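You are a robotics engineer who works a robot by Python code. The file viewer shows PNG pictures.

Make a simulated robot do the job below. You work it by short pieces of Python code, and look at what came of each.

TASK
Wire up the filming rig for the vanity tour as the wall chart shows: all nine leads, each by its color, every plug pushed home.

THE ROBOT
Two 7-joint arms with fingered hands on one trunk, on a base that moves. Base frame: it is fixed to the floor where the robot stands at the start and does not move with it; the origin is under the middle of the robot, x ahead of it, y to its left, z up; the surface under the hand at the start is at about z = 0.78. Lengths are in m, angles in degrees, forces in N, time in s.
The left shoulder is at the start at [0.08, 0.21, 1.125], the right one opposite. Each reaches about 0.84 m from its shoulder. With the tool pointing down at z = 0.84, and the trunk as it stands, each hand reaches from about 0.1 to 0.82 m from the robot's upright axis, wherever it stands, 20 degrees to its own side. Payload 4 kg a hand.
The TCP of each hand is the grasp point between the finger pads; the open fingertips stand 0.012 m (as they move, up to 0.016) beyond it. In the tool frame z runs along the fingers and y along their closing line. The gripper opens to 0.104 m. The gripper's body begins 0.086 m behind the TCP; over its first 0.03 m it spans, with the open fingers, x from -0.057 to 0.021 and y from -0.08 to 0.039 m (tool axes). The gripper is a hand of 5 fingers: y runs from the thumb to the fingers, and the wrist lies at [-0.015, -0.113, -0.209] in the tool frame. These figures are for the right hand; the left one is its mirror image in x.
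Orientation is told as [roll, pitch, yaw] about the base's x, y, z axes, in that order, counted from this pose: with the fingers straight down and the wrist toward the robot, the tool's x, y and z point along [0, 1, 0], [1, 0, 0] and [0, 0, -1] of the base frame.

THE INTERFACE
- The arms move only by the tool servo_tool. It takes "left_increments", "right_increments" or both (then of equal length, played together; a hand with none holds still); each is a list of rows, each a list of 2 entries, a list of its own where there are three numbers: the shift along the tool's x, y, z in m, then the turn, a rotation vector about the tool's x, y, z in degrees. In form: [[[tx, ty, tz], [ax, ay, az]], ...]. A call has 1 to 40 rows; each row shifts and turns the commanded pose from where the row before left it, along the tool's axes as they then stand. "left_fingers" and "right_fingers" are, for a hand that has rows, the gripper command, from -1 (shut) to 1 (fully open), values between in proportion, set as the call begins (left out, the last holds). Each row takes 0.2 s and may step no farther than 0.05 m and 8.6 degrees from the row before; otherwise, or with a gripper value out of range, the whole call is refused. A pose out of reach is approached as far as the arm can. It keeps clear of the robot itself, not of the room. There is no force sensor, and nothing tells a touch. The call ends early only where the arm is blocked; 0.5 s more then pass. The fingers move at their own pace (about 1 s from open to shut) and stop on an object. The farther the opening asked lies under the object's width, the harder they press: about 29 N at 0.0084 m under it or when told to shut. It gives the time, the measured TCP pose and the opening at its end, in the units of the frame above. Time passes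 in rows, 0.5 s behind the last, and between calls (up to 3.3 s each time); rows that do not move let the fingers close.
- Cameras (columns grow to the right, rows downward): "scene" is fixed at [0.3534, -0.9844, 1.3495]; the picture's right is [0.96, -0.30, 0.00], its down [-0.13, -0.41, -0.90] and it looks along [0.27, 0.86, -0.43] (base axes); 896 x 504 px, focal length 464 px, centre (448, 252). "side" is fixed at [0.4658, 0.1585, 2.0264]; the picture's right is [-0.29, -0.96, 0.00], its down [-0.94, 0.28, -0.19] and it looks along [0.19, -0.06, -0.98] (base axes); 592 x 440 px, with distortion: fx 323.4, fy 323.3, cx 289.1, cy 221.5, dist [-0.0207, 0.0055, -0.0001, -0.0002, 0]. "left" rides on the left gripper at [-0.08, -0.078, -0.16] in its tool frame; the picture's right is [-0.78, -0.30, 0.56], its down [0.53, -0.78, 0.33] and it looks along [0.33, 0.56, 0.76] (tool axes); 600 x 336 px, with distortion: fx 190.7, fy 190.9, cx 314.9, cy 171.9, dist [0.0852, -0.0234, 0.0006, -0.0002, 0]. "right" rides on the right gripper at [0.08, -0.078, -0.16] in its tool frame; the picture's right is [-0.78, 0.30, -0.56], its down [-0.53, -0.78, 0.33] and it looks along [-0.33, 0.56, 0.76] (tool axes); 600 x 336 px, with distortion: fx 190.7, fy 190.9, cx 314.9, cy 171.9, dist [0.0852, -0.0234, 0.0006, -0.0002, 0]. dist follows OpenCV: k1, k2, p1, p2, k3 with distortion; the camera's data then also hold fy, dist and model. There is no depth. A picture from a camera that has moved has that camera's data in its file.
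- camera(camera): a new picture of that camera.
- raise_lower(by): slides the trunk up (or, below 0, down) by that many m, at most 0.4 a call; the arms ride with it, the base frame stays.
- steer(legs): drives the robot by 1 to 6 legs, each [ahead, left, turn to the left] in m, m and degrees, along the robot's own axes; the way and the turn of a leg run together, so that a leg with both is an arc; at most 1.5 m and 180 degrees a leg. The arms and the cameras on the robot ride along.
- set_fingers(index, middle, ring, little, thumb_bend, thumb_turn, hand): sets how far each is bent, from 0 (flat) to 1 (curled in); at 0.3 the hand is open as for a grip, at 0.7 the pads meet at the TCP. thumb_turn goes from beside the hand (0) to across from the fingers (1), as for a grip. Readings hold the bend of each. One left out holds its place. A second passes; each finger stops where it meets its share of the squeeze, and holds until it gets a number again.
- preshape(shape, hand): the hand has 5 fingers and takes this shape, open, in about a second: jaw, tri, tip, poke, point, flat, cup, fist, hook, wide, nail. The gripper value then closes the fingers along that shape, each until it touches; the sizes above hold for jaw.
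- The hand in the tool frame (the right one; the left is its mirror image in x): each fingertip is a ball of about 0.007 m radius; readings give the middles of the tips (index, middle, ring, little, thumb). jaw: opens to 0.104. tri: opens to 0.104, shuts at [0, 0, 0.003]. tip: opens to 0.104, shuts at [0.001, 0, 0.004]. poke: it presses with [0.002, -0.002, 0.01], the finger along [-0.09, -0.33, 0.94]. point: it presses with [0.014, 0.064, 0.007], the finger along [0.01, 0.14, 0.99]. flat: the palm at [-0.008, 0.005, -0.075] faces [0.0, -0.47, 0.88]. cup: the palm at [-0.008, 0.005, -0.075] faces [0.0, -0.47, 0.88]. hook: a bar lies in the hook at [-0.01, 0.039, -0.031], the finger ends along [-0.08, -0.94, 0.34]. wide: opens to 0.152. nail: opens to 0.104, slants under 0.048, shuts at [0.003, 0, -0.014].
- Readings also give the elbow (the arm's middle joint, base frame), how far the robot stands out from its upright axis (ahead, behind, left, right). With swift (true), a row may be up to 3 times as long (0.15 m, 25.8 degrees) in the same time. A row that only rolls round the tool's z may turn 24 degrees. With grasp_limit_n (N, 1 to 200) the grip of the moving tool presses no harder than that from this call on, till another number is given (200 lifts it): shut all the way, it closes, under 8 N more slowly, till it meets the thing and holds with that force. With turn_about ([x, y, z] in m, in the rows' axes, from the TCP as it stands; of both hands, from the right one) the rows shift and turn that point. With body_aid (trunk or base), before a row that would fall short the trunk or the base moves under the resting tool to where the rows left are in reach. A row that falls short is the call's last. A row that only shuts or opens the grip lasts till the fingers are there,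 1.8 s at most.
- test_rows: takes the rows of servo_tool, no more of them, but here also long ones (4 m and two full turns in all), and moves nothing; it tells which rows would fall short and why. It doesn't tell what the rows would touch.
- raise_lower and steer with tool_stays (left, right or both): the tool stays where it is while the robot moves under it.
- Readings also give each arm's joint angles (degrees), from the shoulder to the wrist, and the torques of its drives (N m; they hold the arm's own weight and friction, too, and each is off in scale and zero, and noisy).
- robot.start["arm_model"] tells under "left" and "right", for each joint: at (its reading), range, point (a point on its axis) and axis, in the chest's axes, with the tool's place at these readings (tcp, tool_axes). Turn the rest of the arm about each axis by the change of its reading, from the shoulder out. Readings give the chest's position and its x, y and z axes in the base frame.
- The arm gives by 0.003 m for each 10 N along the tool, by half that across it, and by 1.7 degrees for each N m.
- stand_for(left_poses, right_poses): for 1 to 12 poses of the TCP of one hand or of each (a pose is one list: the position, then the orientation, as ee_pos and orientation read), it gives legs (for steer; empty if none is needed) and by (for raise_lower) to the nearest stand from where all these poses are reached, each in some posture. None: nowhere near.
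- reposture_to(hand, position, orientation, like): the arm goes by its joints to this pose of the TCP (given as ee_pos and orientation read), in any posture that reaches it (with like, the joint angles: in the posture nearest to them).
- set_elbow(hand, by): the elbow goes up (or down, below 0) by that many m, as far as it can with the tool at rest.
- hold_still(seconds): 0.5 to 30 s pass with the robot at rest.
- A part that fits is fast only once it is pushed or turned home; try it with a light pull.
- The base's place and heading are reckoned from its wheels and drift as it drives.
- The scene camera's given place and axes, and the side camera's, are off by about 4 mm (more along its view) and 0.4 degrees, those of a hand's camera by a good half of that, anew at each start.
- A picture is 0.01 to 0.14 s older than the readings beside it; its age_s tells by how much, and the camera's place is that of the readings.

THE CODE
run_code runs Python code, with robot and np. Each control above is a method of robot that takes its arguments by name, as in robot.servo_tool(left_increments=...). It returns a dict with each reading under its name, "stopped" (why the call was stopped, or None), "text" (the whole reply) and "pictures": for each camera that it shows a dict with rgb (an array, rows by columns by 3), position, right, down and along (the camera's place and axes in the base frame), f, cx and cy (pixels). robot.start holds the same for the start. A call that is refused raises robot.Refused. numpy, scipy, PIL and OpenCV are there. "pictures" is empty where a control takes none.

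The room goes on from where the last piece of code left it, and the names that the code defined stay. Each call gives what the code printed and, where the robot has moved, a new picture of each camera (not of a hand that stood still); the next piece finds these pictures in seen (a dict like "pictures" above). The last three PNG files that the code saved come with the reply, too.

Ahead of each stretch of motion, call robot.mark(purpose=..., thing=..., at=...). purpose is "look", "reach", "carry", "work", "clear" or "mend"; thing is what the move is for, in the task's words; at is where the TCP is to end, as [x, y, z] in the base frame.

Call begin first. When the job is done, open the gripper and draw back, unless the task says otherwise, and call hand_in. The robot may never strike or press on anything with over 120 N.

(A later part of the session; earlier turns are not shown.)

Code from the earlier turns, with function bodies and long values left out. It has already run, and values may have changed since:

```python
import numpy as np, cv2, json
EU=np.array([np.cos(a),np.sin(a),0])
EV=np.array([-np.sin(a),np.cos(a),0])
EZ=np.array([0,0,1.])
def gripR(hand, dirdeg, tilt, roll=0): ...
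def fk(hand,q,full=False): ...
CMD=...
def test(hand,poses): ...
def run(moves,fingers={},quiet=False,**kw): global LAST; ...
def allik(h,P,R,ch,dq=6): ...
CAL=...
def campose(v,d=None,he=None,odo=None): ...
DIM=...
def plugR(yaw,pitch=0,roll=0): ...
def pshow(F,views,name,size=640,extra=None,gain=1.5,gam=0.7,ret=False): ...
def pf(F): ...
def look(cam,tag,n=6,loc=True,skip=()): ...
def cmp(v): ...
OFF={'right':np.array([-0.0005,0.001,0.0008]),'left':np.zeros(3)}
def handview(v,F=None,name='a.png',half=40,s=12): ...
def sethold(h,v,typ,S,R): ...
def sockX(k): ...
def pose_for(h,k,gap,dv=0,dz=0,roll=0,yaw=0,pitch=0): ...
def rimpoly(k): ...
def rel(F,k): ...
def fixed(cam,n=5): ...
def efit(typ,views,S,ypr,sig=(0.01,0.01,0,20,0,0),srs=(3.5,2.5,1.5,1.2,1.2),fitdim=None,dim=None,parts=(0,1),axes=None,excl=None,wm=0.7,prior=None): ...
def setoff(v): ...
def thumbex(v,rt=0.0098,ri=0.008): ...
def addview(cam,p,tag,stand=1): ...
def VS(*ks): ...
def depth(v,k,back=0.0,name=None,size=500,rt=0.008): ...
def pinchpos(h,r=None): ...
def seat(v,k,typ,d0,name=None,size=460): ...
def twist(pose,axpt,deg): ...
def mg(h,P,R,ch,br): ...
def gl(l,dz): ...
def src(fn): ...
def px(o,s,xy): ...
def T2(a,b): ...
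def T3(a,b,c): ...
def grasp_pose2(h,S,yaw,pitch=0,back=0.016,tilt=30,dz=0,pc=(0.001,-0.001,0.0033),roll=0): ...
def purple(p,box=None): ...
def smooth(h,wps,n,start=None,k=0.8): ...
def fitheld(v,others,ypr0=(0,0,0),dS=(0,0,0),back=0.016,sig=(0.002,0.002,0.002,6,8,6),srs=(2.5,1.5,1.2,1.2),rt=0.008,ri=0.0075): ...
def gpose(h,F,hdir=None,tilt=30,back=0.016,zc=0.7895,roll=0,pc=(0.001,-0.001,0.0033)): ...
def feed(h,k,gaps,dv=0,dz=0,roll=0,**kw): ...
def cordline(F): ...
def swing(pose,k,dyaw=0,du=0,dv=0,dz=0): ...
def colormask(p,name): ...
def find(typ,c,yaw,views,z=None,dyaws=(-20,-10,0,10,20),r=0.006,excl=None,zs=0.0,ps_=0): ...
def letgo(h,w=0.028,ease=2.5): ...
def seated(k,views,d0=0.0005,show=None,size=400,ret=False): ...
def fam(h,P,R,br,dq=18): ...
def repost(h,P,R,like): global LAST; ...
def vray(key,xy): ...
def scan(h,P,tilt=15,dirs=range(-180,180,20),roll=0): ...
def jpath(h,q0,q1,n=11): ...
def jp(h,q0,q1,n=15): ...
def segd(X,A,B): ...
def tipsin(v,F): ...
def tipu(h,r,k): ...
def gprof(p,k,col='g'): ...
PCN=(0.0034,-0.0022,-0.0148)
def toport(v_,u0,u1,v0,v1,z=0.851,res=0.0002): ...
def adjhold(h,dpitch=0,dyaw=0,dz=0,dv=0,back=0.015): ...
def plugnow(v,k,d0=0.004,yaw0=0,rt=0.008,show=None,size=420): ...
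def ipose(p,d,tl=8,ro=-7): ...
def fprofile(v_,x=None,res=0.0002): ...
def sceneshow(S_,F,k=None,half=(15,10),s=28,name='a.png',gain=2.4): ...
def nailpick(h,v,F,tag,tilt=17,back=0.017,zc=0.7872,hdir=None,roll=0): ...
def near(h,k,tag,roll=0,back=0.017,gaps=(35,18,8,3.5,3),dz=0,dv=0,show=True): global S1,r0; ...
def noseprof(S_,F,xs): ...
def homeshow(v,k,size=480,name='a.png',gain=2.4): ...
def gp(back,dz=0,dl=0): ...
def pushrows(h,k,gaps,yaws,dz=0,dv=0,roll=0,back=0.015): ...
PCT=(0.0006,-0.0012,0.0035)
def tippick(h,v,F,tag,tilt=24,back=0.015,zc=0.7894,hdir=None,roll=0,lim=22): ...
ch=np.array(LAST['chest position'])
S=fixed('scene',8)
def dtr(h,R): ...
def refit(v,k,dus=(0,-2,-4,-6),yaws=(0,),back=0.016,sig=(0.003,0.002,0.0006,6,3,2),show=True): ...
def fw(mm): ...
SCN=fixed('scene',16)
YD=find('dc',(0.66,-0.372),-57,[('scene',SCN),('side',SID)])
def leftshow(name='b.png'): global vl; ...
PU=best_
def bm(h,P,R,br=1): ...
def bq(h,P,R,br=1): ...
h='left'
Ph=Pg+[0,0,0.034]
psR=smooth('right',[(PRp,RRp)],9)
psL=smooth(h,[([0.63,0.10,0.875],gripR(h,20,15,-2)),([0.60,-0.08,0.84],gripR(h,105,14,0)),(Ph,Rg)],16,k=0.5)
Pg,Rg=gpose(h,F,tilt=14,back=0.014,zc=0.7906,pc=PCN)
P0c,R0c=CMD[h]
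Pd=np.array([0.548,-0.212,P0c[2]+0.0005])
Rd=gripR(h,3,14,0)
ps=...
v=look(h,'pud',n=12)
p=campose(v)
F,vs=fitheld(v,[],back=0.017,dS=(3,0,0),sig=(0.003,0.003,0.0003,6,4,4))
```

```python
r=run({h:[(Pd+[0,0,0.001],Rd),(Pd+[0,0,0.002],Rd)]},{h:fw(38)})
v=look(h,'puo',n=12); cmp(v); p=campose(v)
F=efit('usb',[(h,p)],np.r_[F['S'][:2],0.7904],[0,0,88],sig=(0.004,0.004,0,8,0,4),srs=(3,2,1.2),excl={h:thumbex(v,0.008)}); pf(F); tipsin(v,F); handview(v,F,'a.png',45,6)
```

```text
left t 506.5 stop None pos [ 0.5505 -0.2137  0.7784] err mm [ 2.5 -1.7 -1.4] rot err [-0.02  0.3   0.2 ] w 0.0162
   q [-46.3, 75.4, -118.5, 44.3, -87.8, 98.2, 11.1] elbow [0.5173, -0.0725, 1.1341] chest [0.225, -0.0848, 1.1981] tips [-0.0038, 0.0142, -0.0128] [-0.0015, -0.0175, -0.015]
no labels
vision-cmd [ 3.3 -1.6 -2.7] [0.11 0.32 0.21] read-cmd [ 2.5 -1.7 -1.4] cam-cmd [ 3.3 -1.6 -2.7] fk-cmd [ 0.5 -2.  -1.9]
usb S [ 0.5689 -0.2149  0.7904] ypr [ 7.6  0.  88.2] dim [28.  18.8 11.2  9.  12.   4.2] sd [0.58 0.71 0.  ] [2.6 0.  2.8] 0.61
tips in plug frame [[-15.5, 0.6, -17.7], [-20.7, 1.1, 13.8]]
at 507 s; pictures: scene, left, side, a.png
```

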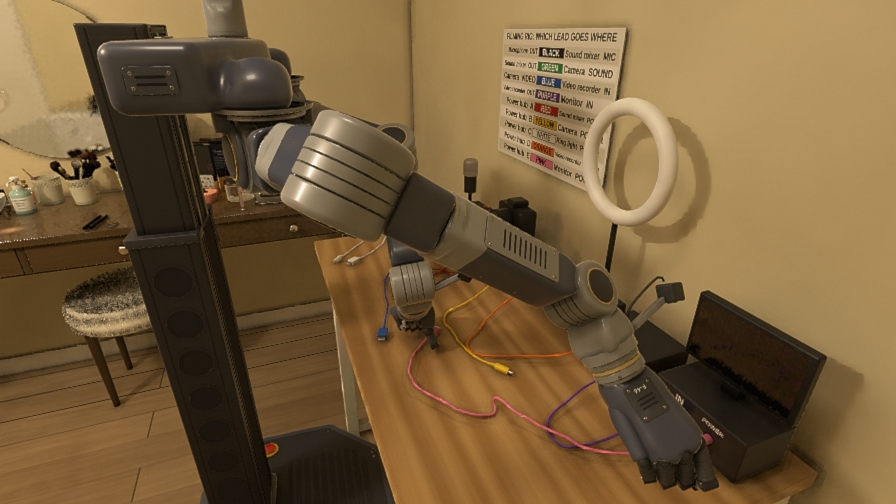

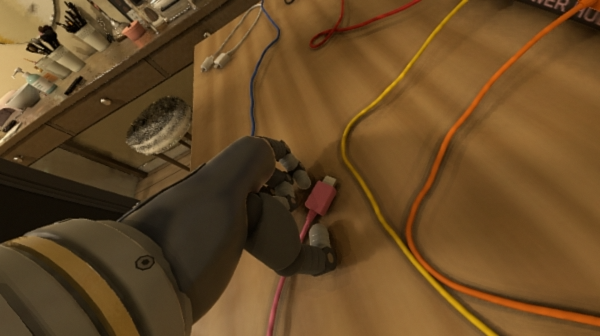

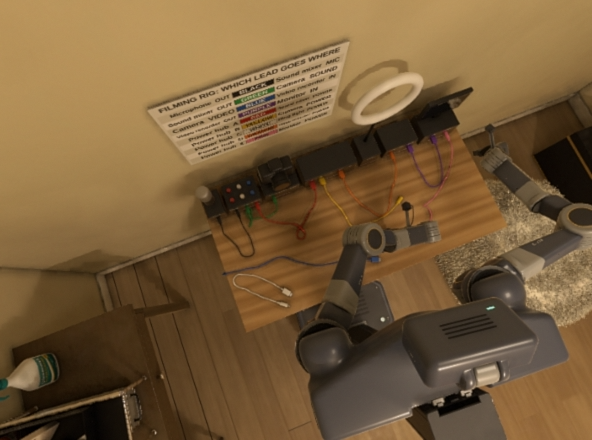

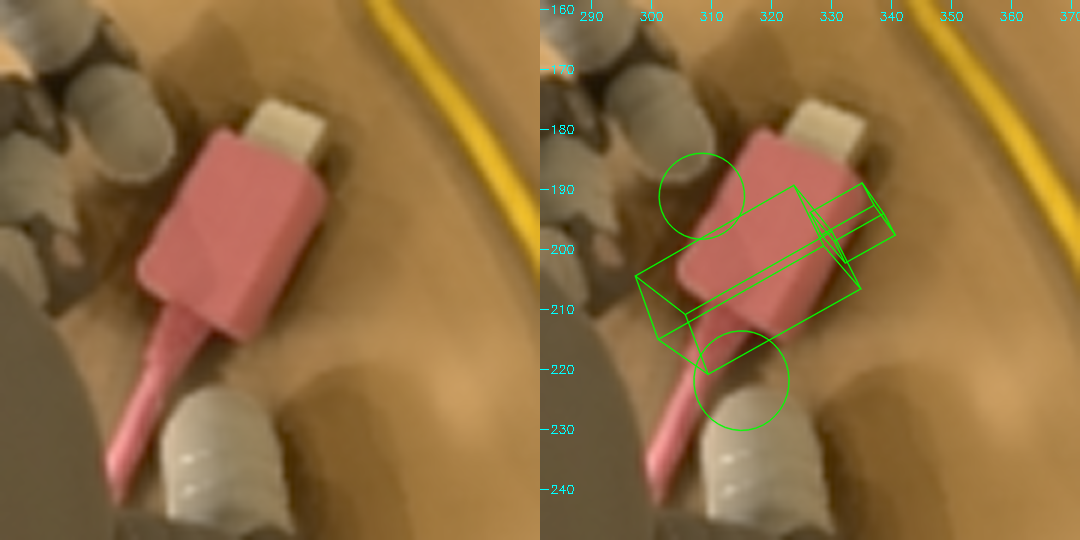

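```python
v=look(h,'puo2',n=12); p=campose(v)
F=find('usb',(0.567,-0.203),42,[(h,p)],dyaws=(-8,0,8),r=0.004,excl={h:thumbex(v,0.008)}); pf(F); tipsin(v,F); handview(v,F,'a.png',45,6); PU=F
def bq(h,P,R,br=1,c=None):
    L=[x for x in allik(h,P,R,ch if c is None else c,3) if x[0][5]*br>=0 and x[0][2]<-60 and x[0][4]<0]
    if not L: return '--'
    q,el,m=max(L,key=lambda x:x[2]); return '%d %s'%(m,np.round(q).astype(int).tolist())
for tilt in (24,20,16):
    for roll in (0,4,8):
        for dd in (0,-8):
            Pg,Rg=gpose('right',F,hdir=F['ypr'][0]+dd,tilt=tilt,back=0.015,zc=0.7894,pc=PCT,roll=roll); print(tilt,roll,dd,bq('right',Pg,Rg),'| trunk+5',bq('right',Pg,Rg,c=ch+[0,0,0.05]))
```

```text
no labels
usb S [ 0.5701 -0.1991  0.7867] ypr [43.5  0.   0. ] dim [28.  18.8 11.2  9.  12.   4.2] sd [0.17 0.19 0.  ] [0.8 0.  0. ] 0.3
tips in plug frame [[-13.9, 12.8, 3.7], [-36.5, -9.6, 5.3]]
24 0 0 -8 [29, 66, -144, 120, -172, 96, -4] | trunk+5 --
24 0 -8 3 [14, 73, -144, 118, -155, 97, 15] | trunk+5 -5 [25, 59, -144, 109, -170, 96, 4]
24 4 0 -6 [31, 70, -144, 121, -170, 90, -3] | trunk+5 --
24 4 -8 3 [18, 75, -144, 119, -157, 92, 13] | trunk+5 -6 [29, 60, -144, 110, -171, 91, 2]
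24 8 0 -4 [33, 73, -144, 122, -169, 84, -3] | trunk+5 --
24 8 -8 3 [22, 76, -144, 121, -158, 87, 12] | trunk+5 -7 [33, 62, -144, 112, -171, 86, 0]
20 0 0 3 [18, 74, -144, 119, -159, 93, 3] | trunk+5 -10 [31, 59, -144, 110, -174, 92, -9]
20 0 -8 7 [21, 68, -138, 117, -157, 100, 2] | trunk+5 3 [16, 66, -144, 108, -158, 93, 8]
20 4 0 3 [21, 76, -144, 121, -159, 87, 2] | trunk+5 -8 [33, 62, -144, 112, -172, 87, -9]
20 4 -8 6 [25, 70, -138, 119, -157, 94, 1] | trunk+5 3 [20, 67, -144, 110, -159, 88, 6]
20 8 0 3 [24, 79, -144, 121, -159, 81, 1] | trunk+5 -6 [35, 65, -144, 113, -170, 81, -9]
20 8 -8 7 [28, 72, -138, 120, -157, 89, -1] | trunk+5 3 [24, 68, -144, 111, -160, 83, 4]
16 0 0 6 [18, 75, -141, 119, -154, 93, -1] | trunk+5 2 [20, 66, -144, 110, -161, 90, -3]
16 0 -8 11 [20, 69, -135, 116, -152, 99, -2] | trunk+5 6 [16, 66, -141, 108, -154, 93, 3]
16 4 0 6 [27, 72, -138, 120, -158, 90, -10] | trunk+5 3 [23, 68, -144, 111, -161, 85, -4]
16 4 -8 12 [24, 71, -135, 118, -152, 94, -4] | trunk+5 6 [20, 67, -141, 109, -155, 88, 1]
16 8 0 8 [29, 75, -138, 120, -156, 84, -11] | trunk+5 3 [26, 70, -144, 112, -160, 79, -6]
16 8 -8 12 [27, 73, -135, 119, -151, 89, -5] | trunk+5 6 [24, 69, -141, 111, -155, 83, -1]
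at 507 s; pictures: a.png
```

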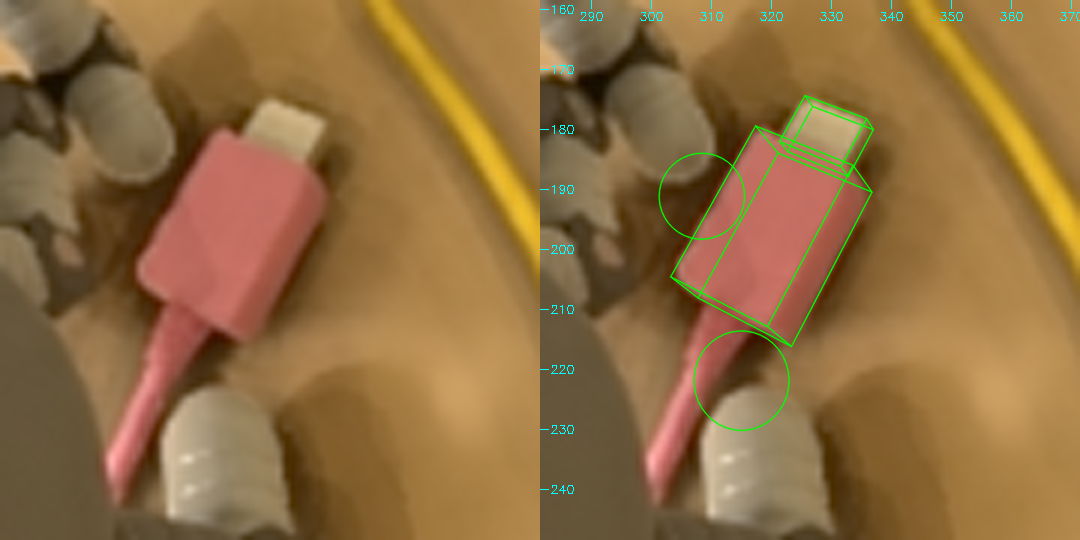

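```python
SCN=fixed('scene',12)
YD=find('dc',YD['S'][:2],-53,[('scene',SCN)],dyaws=(-8,0,8),r=0.004); pf(YD)
OFF[h]=np.array([0.001,-0.001,-0.0015])
Pg,Rg=gpose(h,YD,tilt=17,back=0.017,zc=0.7872,pc=PCN); Ph=Pg+[0,0,0.028]
P0c,R0c=CMD[h]
ps=smooth(h,[(P0c+[0,0,0.024],gripR(h,1,14,0)),([0.60,-0.29,0.815],gripR(h,-30,16,0)),(Ph,Rg)],12,k=0.6); print(len(ps),test(h,ps)[:200])
robot.mark(purpose='reach',thing='yellow lead, round plug',at=[float(x) for x in Pg])
r=run({h:ps})
v=look(h,'ydh',n=12); cmp(v); p=campose(v)
F=find('dc',YD['S'][:2],YD['ypr'][0],[(h,p)],dyaws=(-6,0,6),r=0.003,excl={h:thumbex(v,0.008)}); pf(F); tipsin(v,F); handview(v,F,'a.png',45,6)
```

```text
dc S [ 0.6591 -0.3692  0.787 ] ypr [-54.6   0.    0. ] dim [28.  11.8 11.8  9.   5.5  5.5] sd [0.87 1.07 0.  ] [2.2 0.  0. ] 0.24
12 every row is in reach
left fingertips at the last pose, as now bent (base frame): [[0.671, -0.338, 0.814], [0.635, -0.337, 0.847], [0.622, -0.324, 0.851], [0.613, -0.315, 0.852], [0.627, -0.368, 0.815
left t 510.2 stop None pos [ 0.6515 -0.355   0.8006] err mm [ 0.8 -1.  -1. ] rot err [ 0.16  0.12 -0.09] w 0.038
   q [-52.5, 78.4, -126.6, 32.2, -106.2, 72.0, -39.5] elbow [0.4978, -0.0982, 1.1498] chest [0.2251, -0.085, 1.1981] tips [-0.0022, 0.026, -0.0148] [-0.0022, -0.0266, -0.0157]
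loc left ydh ['mixPOW', 'camSND', 'camPOW', 'camVID', 'A', 'B', 'C', 'D', 'E', 'ring', 'recPOW', 'recIN', 'recOUT', 'nRing'] rms 0.12 d [-0.6  1.2 -0.6] [ 0.06  0.03 -0.03] sd [0.31 0.16 0.38]
vision-cmd [ 1.   0.1 -2.5] [ 0.27  0.15 -0.06] read-cmd [ 0.8 -1.  -1. ] cam-cmd [ 1.6 -1.3 -1.9] fk-cmd [ 0.1 -0.6 -0.9]
dc S [ 0.6586 -0.3686  0.787 ] ypr [-53.6   0.    0. ] dim [28.  11.8 11.8  9.   5.5  5.5] sd [0.25 0.28 0.  ] [0.8 0.  0. ] 0.33
tips in plug frame [[-17.6, 29.2, 26.9], [-18.8, -23.4, 27.7]]
at 510 s; pictures: scene, left, side, a.png
```

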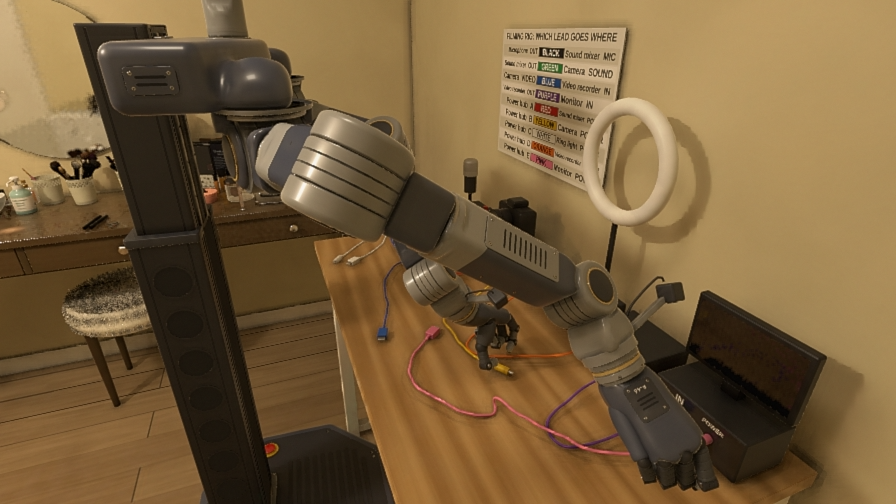

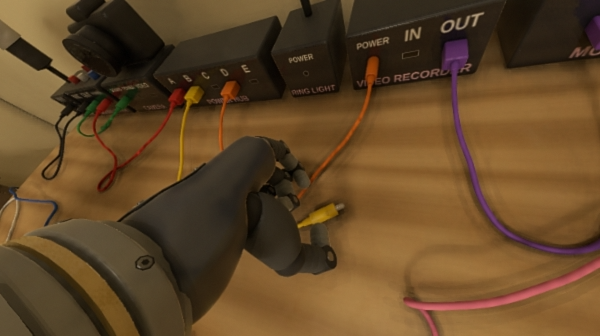

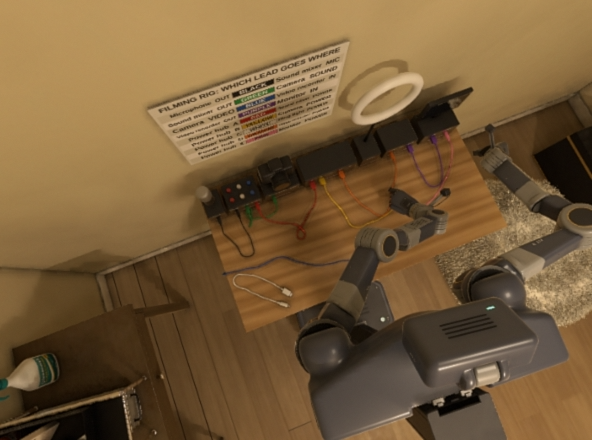

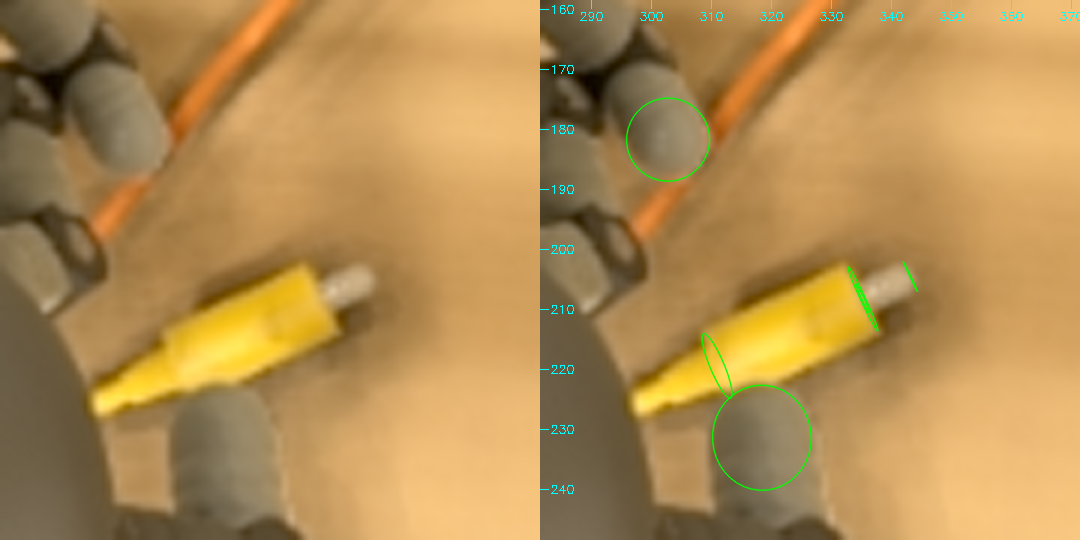

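```python
def nailpick(h,v,F,tag,tilt=17,back=0.017,zc=0.7872,hdir=None,roll=0,w=None):
    setoff(v); Pg,Rg=gpose(h,F,hdir=hdir,tilt=tilt,back=back,zc=zc,pc=PCN,roll=roll); print('step',np.round(Pg-CMD[h][0],4))
    if w: r=run({h:smooth(h,[(Pg,Rg)],4)},{h:fw(w)},quiet=True,grasp_limit_n=14)
    else: r=run({h:smooth(h,[(Pg,Rg)],3)},quiet=True)
    if r['stopped']: return None,None
    r=run({h:[(Pg,Rg)]*3},{h:-1},grasp_limit_n=5)
    v=look(h,tag); cmp(v)
    F=efit(F['typ'],[(h,campose(v))],np.r_[F['S'][:2],0.7866],[F['ypr'][0],0,0],sig=(0.004,0.004,0,6,0,0),excl={h:thumbex(v,0.008)}); pf(F); tipsin(v,F)
    handview(v,F,'a.png',45,6); sethold(h,v,F['typ'],F['S'],F['R']); return v,F
v,F=nailpick(h,v,F,'ydg',tilt=17,back=0.0175,w=21)
```

```text
step [-0.0011 -0.0002 -0.027 ]
left t 513.1 stop None pos [ 0.6516 -0.354   0.7734] err mm [ 2.   0.1 -1.1] rot err [ 0.2  -0.1   0.02] w 0.0082
   q [-55.9, 73.6, -126.4, 24.4, -106.0, 70.2, -40.4] elbow [0.4782, -0.1053, 1.1258] chest [0.2249, -0.085, 1.1981] tips [-0.0042, 0.0112, -0.0132] [-0.0023, -0.0138, -0.0145]
loc left ydg ['mixPOW', 'camSND', 'camPOW', 'camVID', 'A', 'B', 'C', 'D', 'E', 'ring', 'nHub2', 'nRing'] rms 0.15 d [-1.5  0.1 -0.3] [ 0.06  0.03 -0.03] sd [0.49 0.2  0.44]
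vision-cmd [ 0.7 -0.4 -2.2] [ 0.27 -0.09  0.02] read-cmd [ 2.   0.1 -1.1] cam-cmd [ 2.2 -0.6 -2. ] fk-cmd [ 0.3 -0.8 -1.3]
dc S [ 0.6575 -0.369   0.7866] ypr [-56.7   0.    0. ] dim [28.  11.8 11.8  9.   5.5  5.5] sd [0.28 0.38 0.  ] [0.7 0.  0. ] 0.3
tips in plug frame [[-16.4, 13.1, -0.4], [-17.3, -12.0, 0.2]]
at 513 s; pictures: scene, left, side, a.png
```

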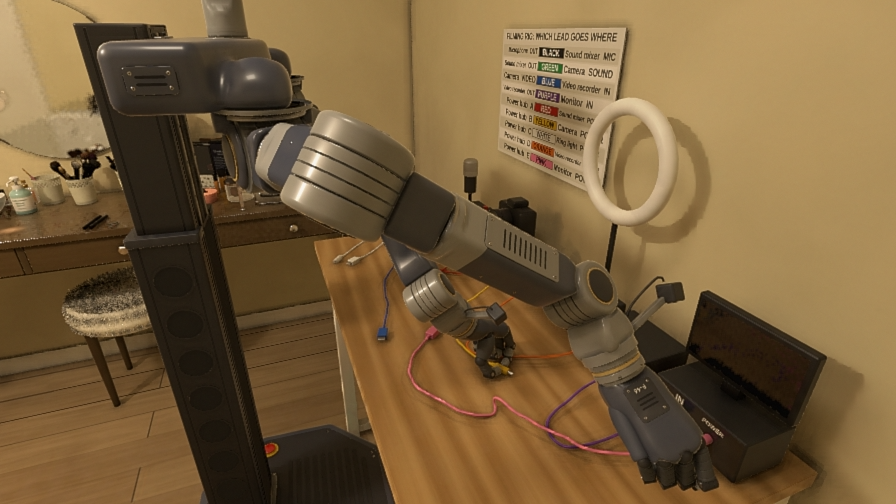

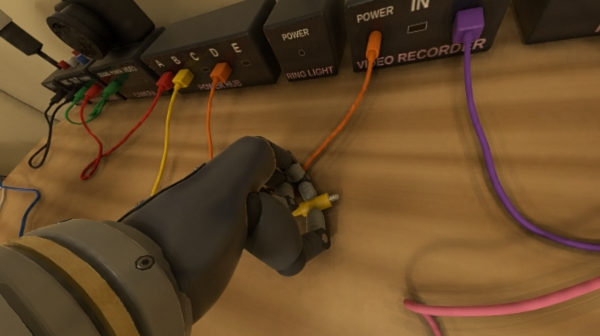

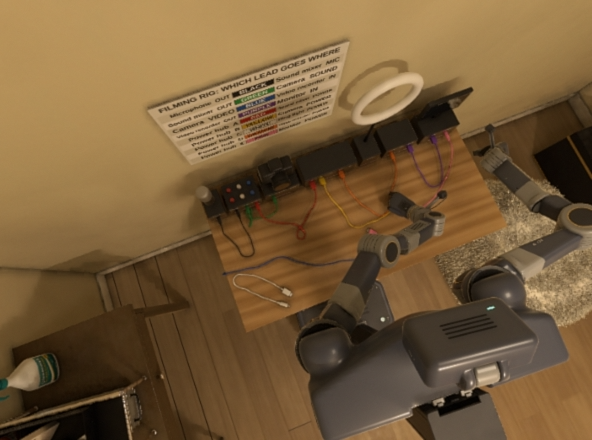

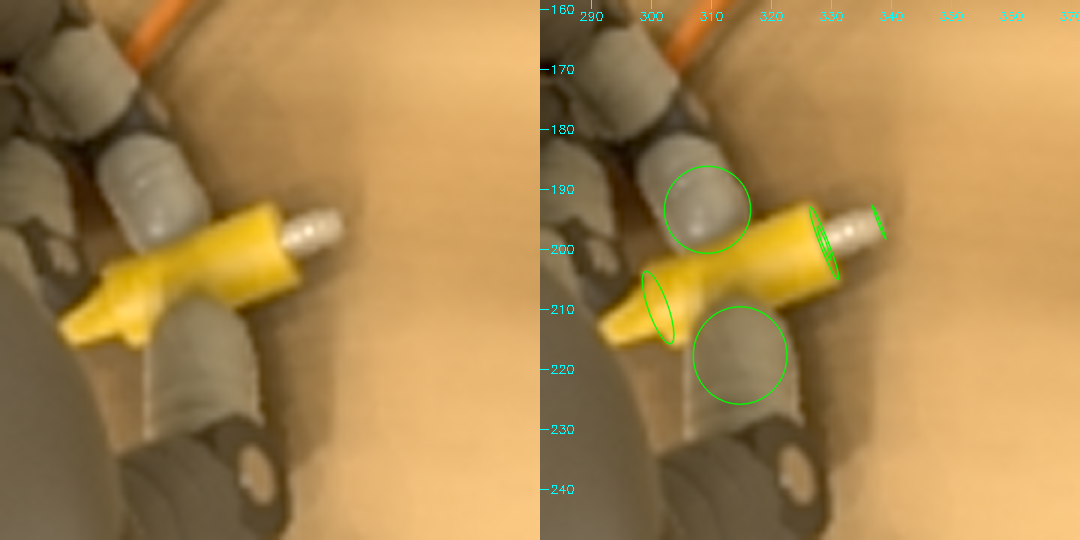

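```python
k='camPOW'; P0c,R0c=CMD[h]; OFF[h]=np.array([0.0,0.0005,-0.0015])
PS,RS=pose_for(h,k,0.045,roll=9); print(PS,bm(h,PS,RS),bm(h,*pose_for(h,k,-0.019,roll=9)))
robot.mark(purpose='carry',thing='yellow lead, round plug to the camera POWER socket',at=[float(x) for x in PS])
ps=smooth(h,[(P0c+[0,0.002,0.025],R0c),([0.675,-0.24,0.89],gripR(h,-38,17,2)),([0.69,-0.06,0.91],gripR(h,-10,17,5)),([0.70,0.06,0.845],gripR(h,4,17,8)),(PS,RS)],18,k=0.7); print(len(ps),test(h,ps)[:100])
r=run({h:ps},{h:-1},grasp_limit_n=14)
v=look(h,'yds',n=12); cmp(v)
F,vs=fitheld(v,[],back=0.017,sig=(0.002,0.002,0.0003,6,1,0)); rel(F,k); tipsin(v,F)
S1=fixed('scene',24)
pshow(F,vs,'a.png',420,extra=[rimpoly(k)],gain=2.2); sceneshow(S1,F,k,name='b.png',s=16,gain=2.4,half=(30,16))
```

```text
[0.7354 0.0785 0.806 ] 19 [2, 80, -126, 66, -110, 96, -5] 21 [-1, 76, -120, 49, -116, 94, -18]
20 every row is in reach
left fingertips at the last pose, as now bent (base frame): [[0.734, 0.085, 0.
left t 518.2 stop None pos [0.7355 0.0768 0.8049] err mm [ 0.1 -1.7 -1.1] rot err [ 0.3  -0.13 -0.03] w 0.0058
   q [-0.8, 84.2, -132.2, 67.4, -103.4, 92.2, -2.7] elbow [0.6017, 0.137, 1.18] chest [0.2244, -0.0837, 1.1974] tips [-0.0029, 0.0088, -0.0129] [-0.0023, -0.0138, -0.0145]
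loc left yds ['camPOW', 'camVID'] rms 0.05 d [-0.6  0.7 -1.1] [-0.01  0.02 -0.01] sd [0.27 0.29 0.47]
vision-cmd [ 0.6 -0.5 -3. ] [ 0.29 -0.06 -0.03] read-cmd [ 0.1 -1.7 -1.1] cam-cmd [ 1.2 -1.2 -1.9] fk-cmd [-1.6 -1.6  0.6]
tip-socket (u,v,z) mm [-44.52  -3.17  -1.49] yaw,pitch,roll [-3.7  0.   9.3]
tips in plug frame [[-18.2, 10.9, -1.2], [-16.5, -11.7, 0.1]]
at 518 s; pictures: scene, left, side, a.png, b.png
```

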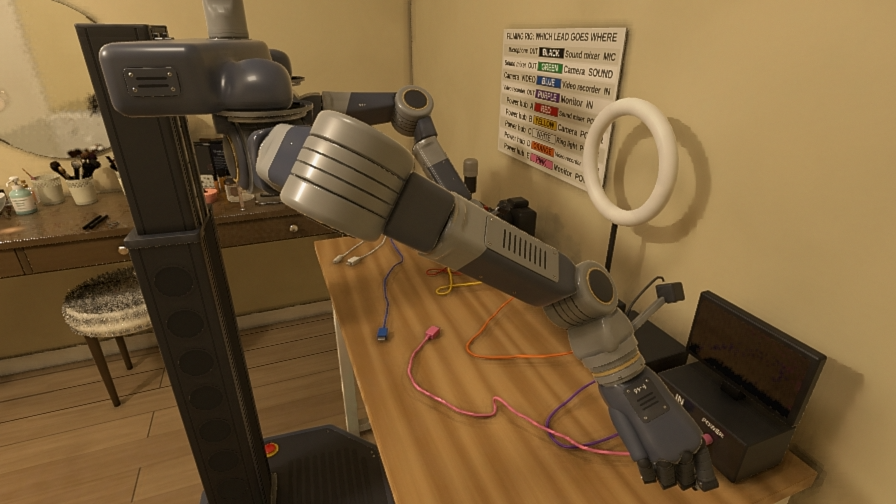

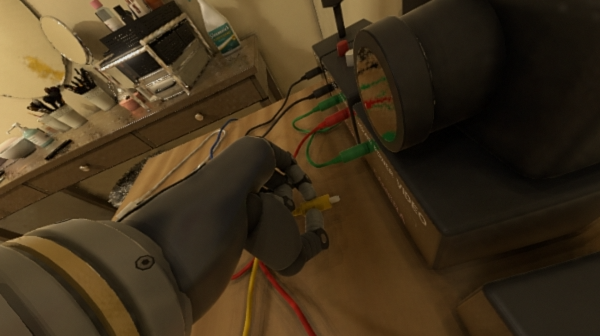

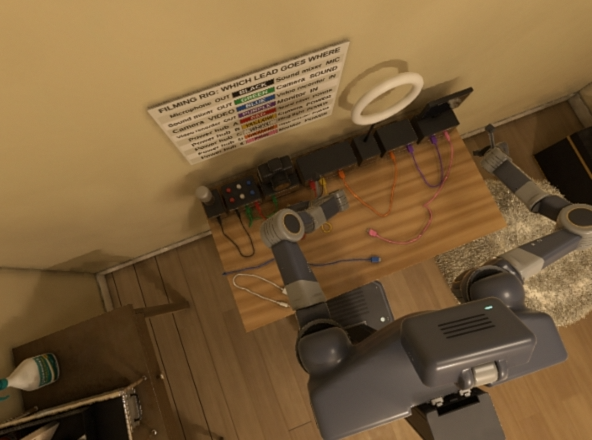

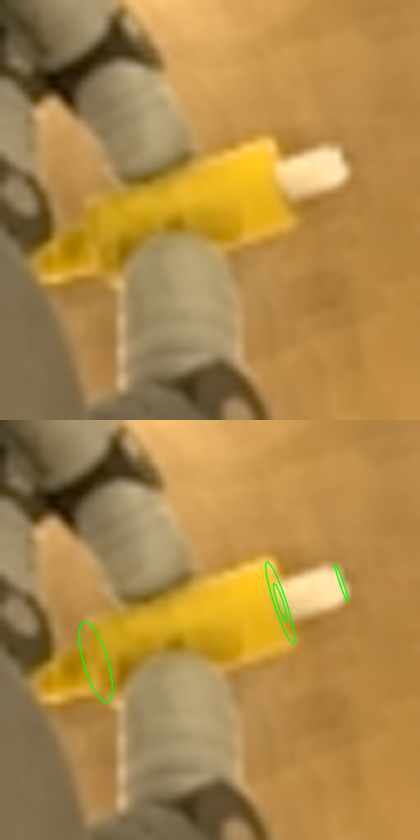

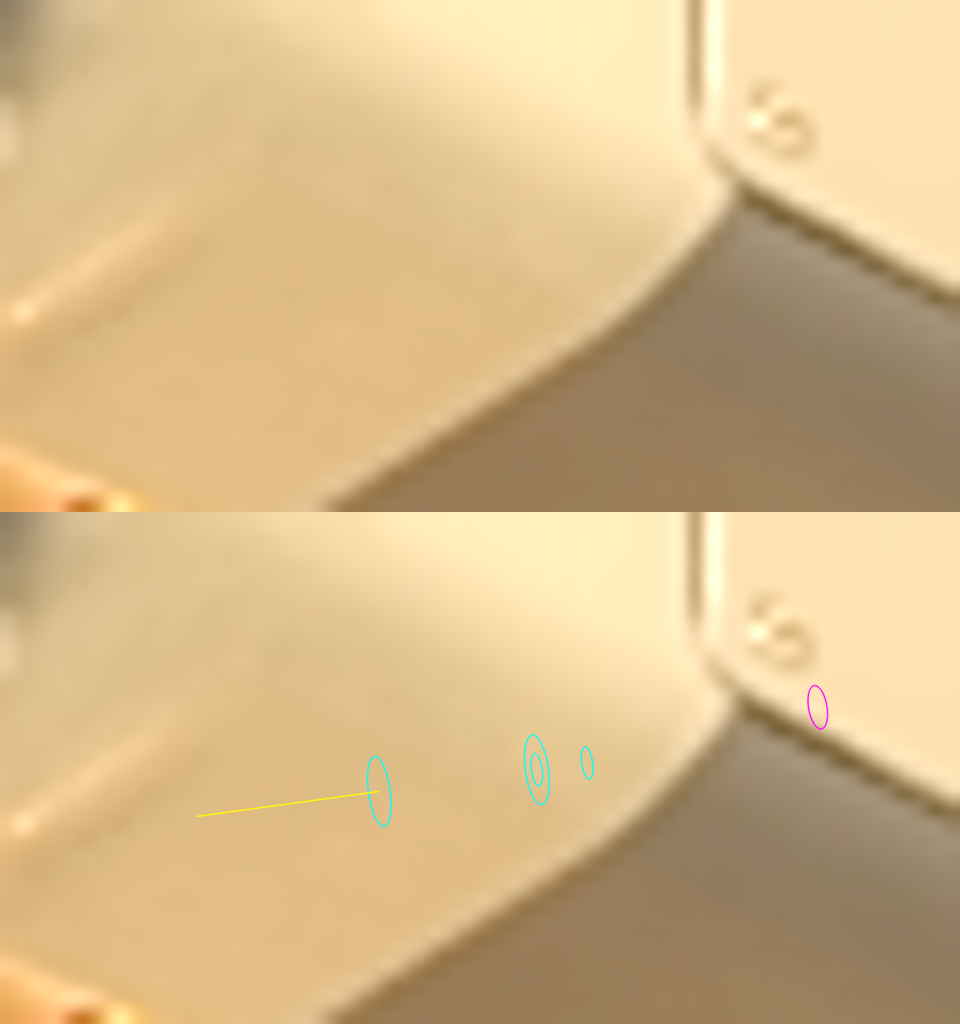

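```python
hr='right'; OFF[hr]=np.zeros(3)
Pg,Rg=gpose(hr,PU,hdir=PU['ypr'][0]-4,tilt=17,back=0.015,zc=0.7894,pc=PCT,roll=1); Ph=Pg+[0,0,0.028]
print(bq(hr,Ph,Rg),bq(hr,Pg,Rg))
psR=smooth(hr,[([0.66,-0.48,0.865],gripR(hr,0,18,2)),([0.585,-0.27,0.835],gripR(hr,22,16,3)),(Ph,Rg)],16,k=0.7); print(len(psR),test(hr,psR+[(Pg,Rg)])[:300])
def clear_of(h,q,X):
    P,R,pts,axs=fk(h,q,True); pts=pts+ch; C=SCN['position']; d=(X-C)/np.linalg.norm(X-C); out=[]
    for a,b in [(pts[1],pts[3]),(pts[3],pts[5]),(pts[5],P+ch)]:
        Q=a+np.linspace(0,1,20)[:,None]*(b-a); out.append(np.linalg.norm(np.cross(Q-C,d),axis=1).min())
    return np.round(out,3)
L=[x for x in allik(hr,Ph,Rg,ch,6) if x[0][5]>=0 and x[0][2]<-60 and x[0][4]<0 and x[2]>0]
for q,el,m in L: print(np.round(q),np.round(el,2),int(m),clear_of(hr,q,sockX(k)-0.01*EU))
```

```text
12 [21, 75, -135, 123, -151, 98, -3] 8 [22, 71, -138, 118, -155, 96, -3]
20 every row is in reach
right fingertips at the last pose, as now bent (base frame): [[0.568, -0.226, 0.806], [0.539, -0.223, 0.834], [0.523, -0.232, 0.838], [0.513, -0.239, 0.841], [0.545, -0.198, 0.807]]
[   6.   88. -144.  123. -140.   86.   14.] [ 0.6  -0.33  1.21] 3 [0.166 0.151 0.175]
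[  16.   80. -138.  123. -147.   94.    4.] [ 0.58 -0.39  1.17] 9 [0.104 0.102 0.175]
[  28.   68. -132.  123. -158.  102.  -12.] [ 0.54 -0.44  1.1 ] 5 [0.038 0.038 0.175]
at 518 s; pictures: scene, side
```

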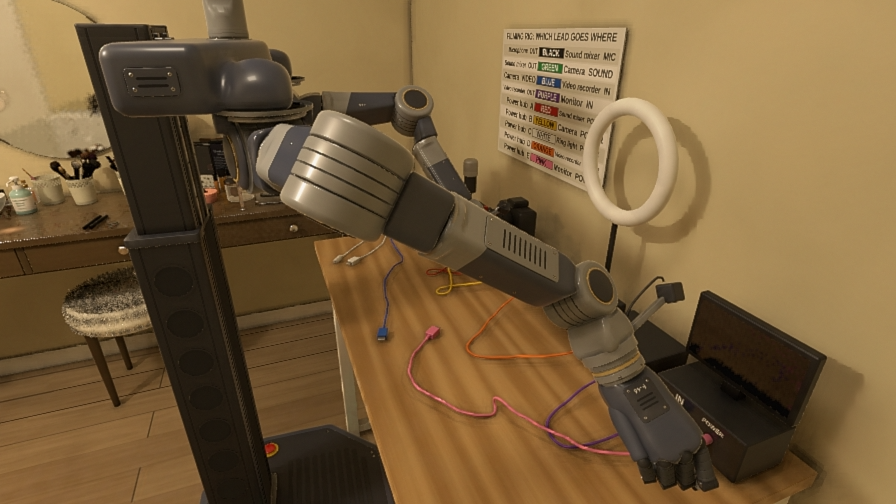

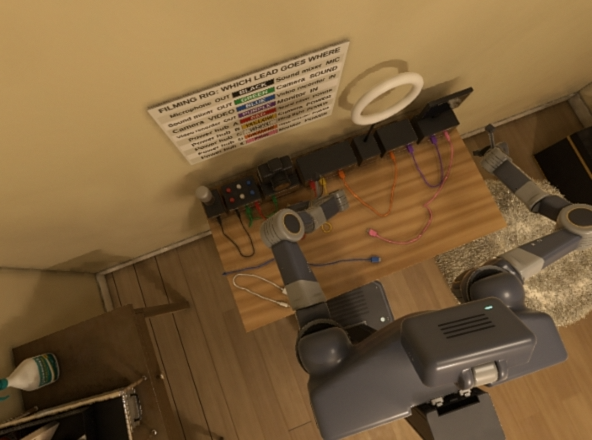

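```python
robot.mark(purpose='reach',thing='pink lead, flat plug',at=[float(x) for x in Pg])
r=robot.preshape(shape='tip',hand=hr)
r=run({hr:psR},{hr:fw(34)})
v=look(h,'yds2',n=16); cmp(v)
F,vs=fitheld(v,[],back=0.017,sig=(0.002,0.002,0.0003,6,1,0)); rel(F,k); tipsin(v,F)
S1=fixed('scene',30)
sceneshow(S1,F,k,name='b.png',s=22,gain=2.6,half=(26,12))
```

```text
right t 523.9 stop None pos [ 0.5574 -0.2115  0.8219] err mm [-1.4 -0.   1.3] rot err [-0.06  0.08 -0.2 ] w 0.0353
   q [20.6, 75.2, -134.9, 123.1, -150.9, 98.6, -2.1] elbow [0.57, -0.4095, 1.1374] chest [0.2247, -0.0831, 1.1993] tips [-0.0003, 0.024, 0.0044] [0.0008, -0.0257, 0.0027]
loc left yds2 ['camPOW', 'camVID'] rms 0.05 d [-0.6  0.6 -1. ] [-0.01  0.02 -0.02] sd [0.27 0.29 0.47]
vision-cmd [ 0.6 -0.1 -3. ] [ 0.22 -0.07 -0.08] read-cmd [ 0.1 -1.2 -1.2] cam-cmd [ 1.2 -0.8 -2. ] fk-cmd [-1.4 -2.5 -1. ]
tip-socket (u,v,z) mm [-45.17  -4.49  -1.54] yaw,pitch,roll [-6.8 -0.   9.2]
tips in plug frame [[-18.2, 11.2, -1.2], [-18.4, -10.6, 0.2]]
at 524 s; pictures: scene, right, side, b.png
```

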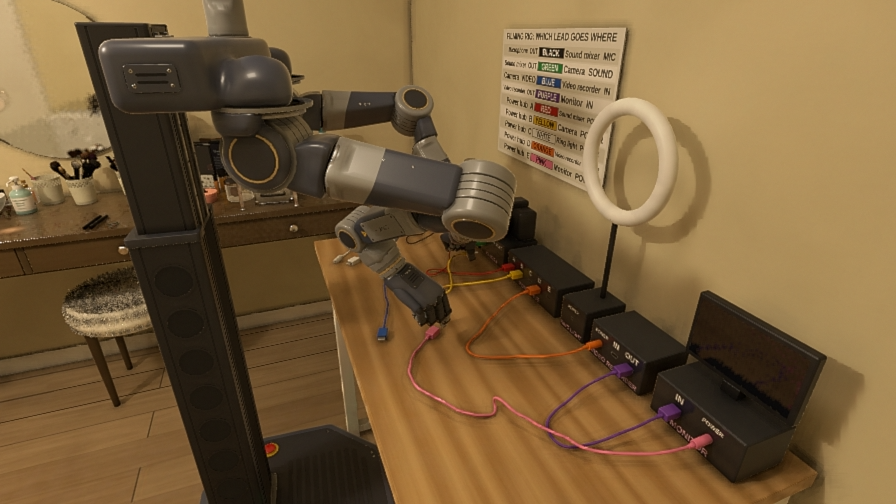

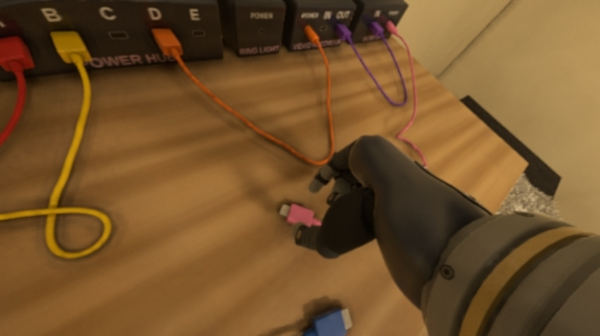

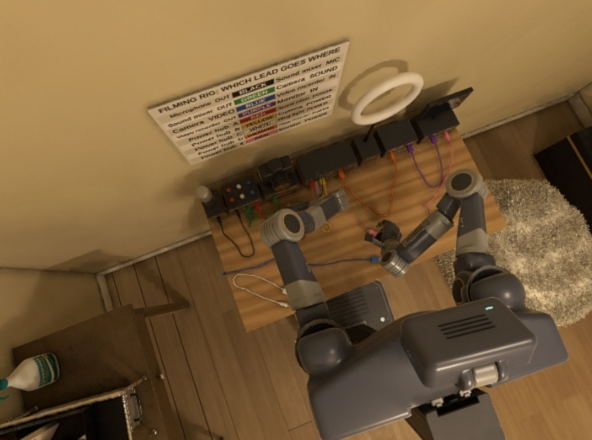

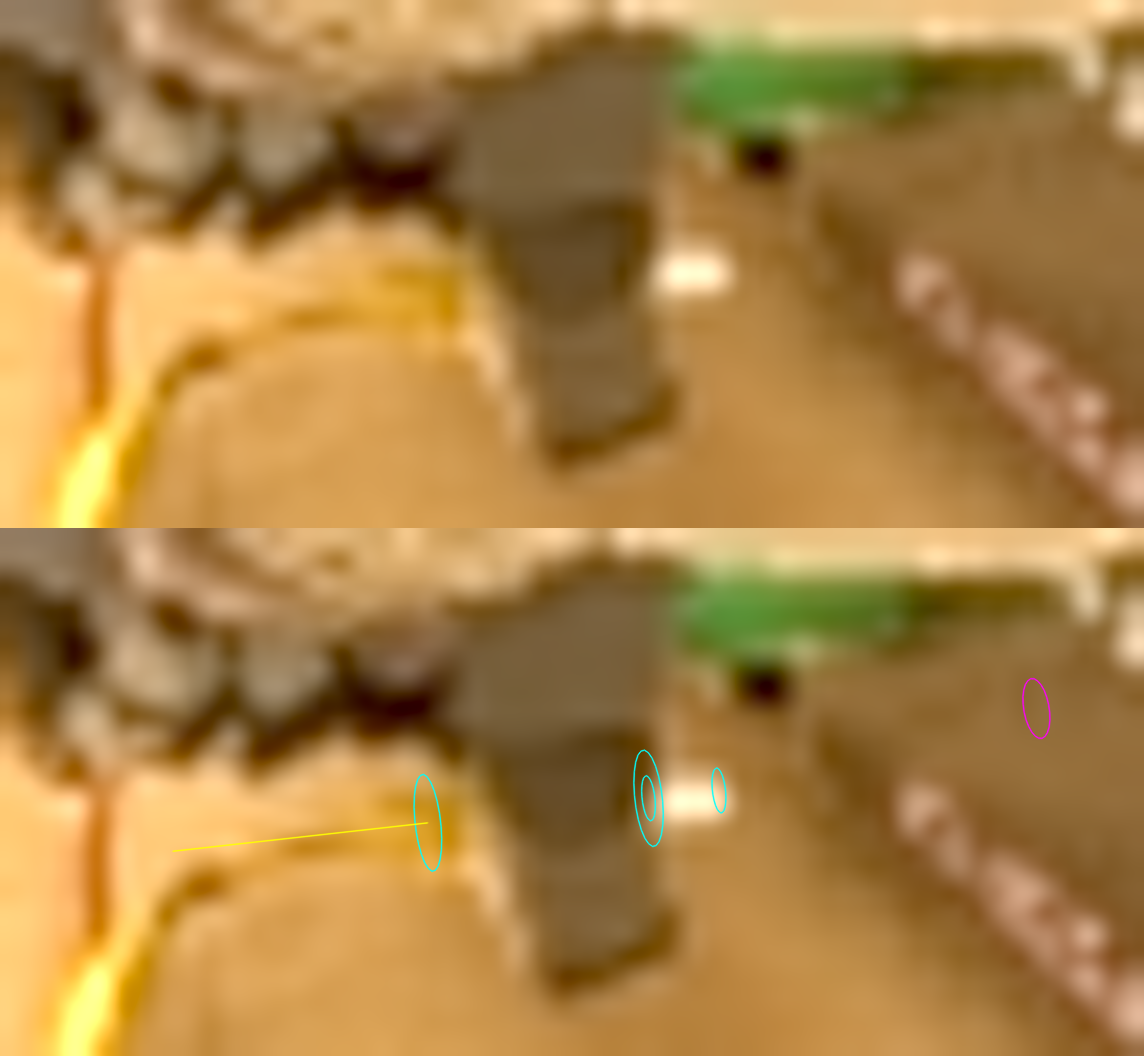

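```python
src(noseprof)
v=look(h,'yds3',n=16); cmp(v)
F,vs=fitheld(v,[],back=0.017,ypr0=(-6,0,0),sig=(0.002,0.002,0.0003,6,1,0)); rel(F,k); tipsin(v,F)
pshow(F,vs,'a.png',420,extra=[rimpoly(k)],gain=2.2)
Fi=dict(typ='j35',S=sockX('camSND'),R=plugR(CAL['ang'],0,0),dim=np.array(DIM['j35']))
sceneshow(SCN0 if 'SCN0' in globals() else S,Fi,'camSND',name='b.png',s=24,gain=2.6,half=(20,12))
print(v['read']['left_fingertips'],v['read']['left_width'])
```

```text
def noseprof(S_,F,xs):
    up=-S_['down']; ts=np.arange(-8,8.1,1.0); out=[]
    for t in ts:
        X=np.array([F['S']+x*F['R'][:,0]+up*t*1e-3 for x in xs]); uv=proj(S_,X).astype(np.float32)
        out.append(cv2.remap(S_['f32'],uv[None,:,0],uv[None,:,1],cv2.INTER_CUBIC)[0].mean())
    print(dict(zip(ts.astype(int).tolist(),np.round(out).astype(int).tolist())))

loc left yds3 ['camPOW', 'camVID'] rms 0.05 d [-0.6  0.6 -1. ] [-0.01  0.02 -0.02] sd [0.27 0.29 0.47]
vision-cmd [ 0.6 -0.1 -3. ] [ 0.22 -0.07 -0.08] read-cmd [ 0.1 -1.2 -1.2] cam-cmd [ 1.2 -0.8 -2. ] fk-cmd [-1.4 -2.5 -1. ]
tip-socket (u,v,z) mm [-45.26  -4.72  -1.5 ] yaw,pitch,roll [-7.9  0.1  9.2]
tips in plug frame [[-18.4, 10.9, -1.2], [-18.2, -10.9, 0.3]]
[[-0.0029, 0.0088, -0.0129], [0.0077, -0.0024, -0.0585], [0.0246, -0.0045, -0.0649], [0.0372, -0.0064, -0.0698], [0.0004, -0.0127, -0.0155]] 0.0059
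at 524 s; pictures: a.png, b.png
```

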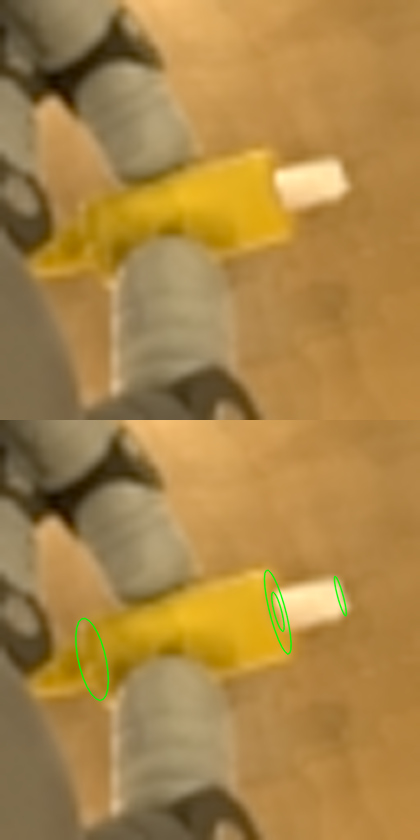

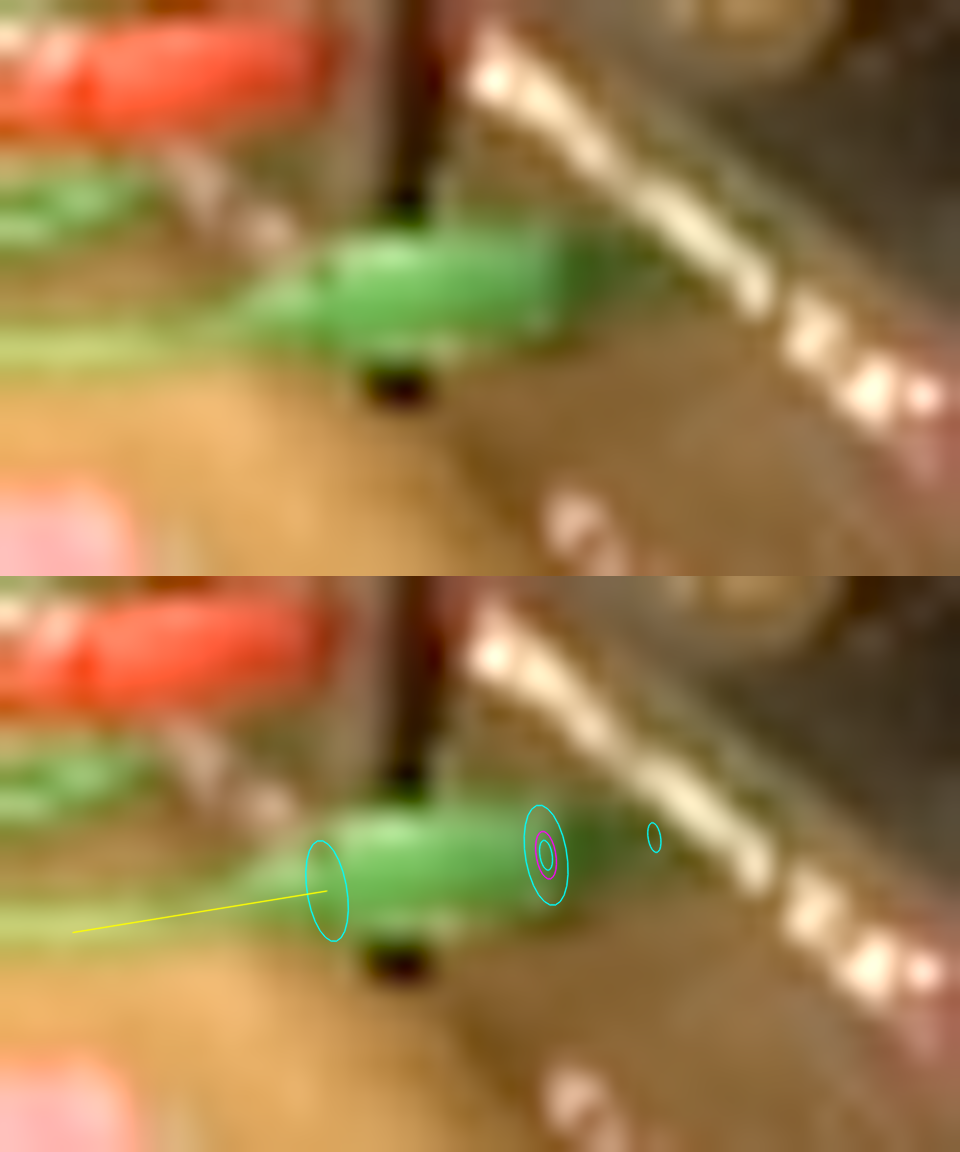

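```python
F['S']=F['S']+0.0005*EV-0.0008*EZ; F['R']=plugR(F['ypr'][0],0,9)
sethold(h,v,'dc',F['S'],F['R']); setoff(v); print(OFF[h])
robot.mark(purpose='carry',thing='yellow lead, round plug to the camera POWER socket',at=[float(x) for x in pose_for(h,k,0.003,roll=9)[0]])
print(dtr(h,pose_for(h,k,0.01,roll=9)[1]))
r0=feed(h,k,[36,24,14,10.5,10],roll=9,quiet=True); tipu(h,r0,k)
v=look(h,'ydn',n=16,loc=False); v['d']=np.r_[-0.0006,0.0006,-0.001,0,0,0]; cmp(v)
F,vs=fitheld(v,[],back=0.017,sig=(0.002,0.002,0.0003,6,1,0)); rel(F,k); tipsin(v,F)
S1=fixed('scene',30)
pshow(F,vs,'a.png',420,extra=[rimpoly(k)],gain=2.4); sceneshow(S1,F,k,name='b.png',s=26,gain=2.6,half=(20,10)); noseprof(S1,F,[0.003,0.005,0.007])
```

```text
[ 0.0006 -0.0001 -0.003 ]
[15.3 17.4  9.4]
  tip by reading (u,v,z) mm [-10.2  -1.9   1.3] w 0.006 [-0.0052, 0.0089, -0.0141] [-0.001, -0.0131, -0.015]
vision-cmd [ 0.9 -1.  -3.4] [ 0.09 -0.03  0.04] read-cmd [ 0.6 -2.  -1.8] cam-cmd [ 1.5 -1.6 -2.4] fk-cmd [-1.3 -3.  -1.4]
tip-socket (u,v,z) mm [-10.34  -1.07  -0.36] yaw,pitch,roll [-0.2  0.   9.1]
tips in plug frame [[-16.0, 11.1, 1.5], [-16.0, -11.3, 1.0]]
{-8: 22, -7: 19, -6: 16, -5: 15, -4: 14, -3: 13, -2: 14, -1: 15, 0: 15, 1: 15, 2: 15, 3: 14, 4: 13, 5: 12, 6: 12, 7: 14, 8: 17}
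at 525 s; pictures: scene, left, side, a.png, b.png
```

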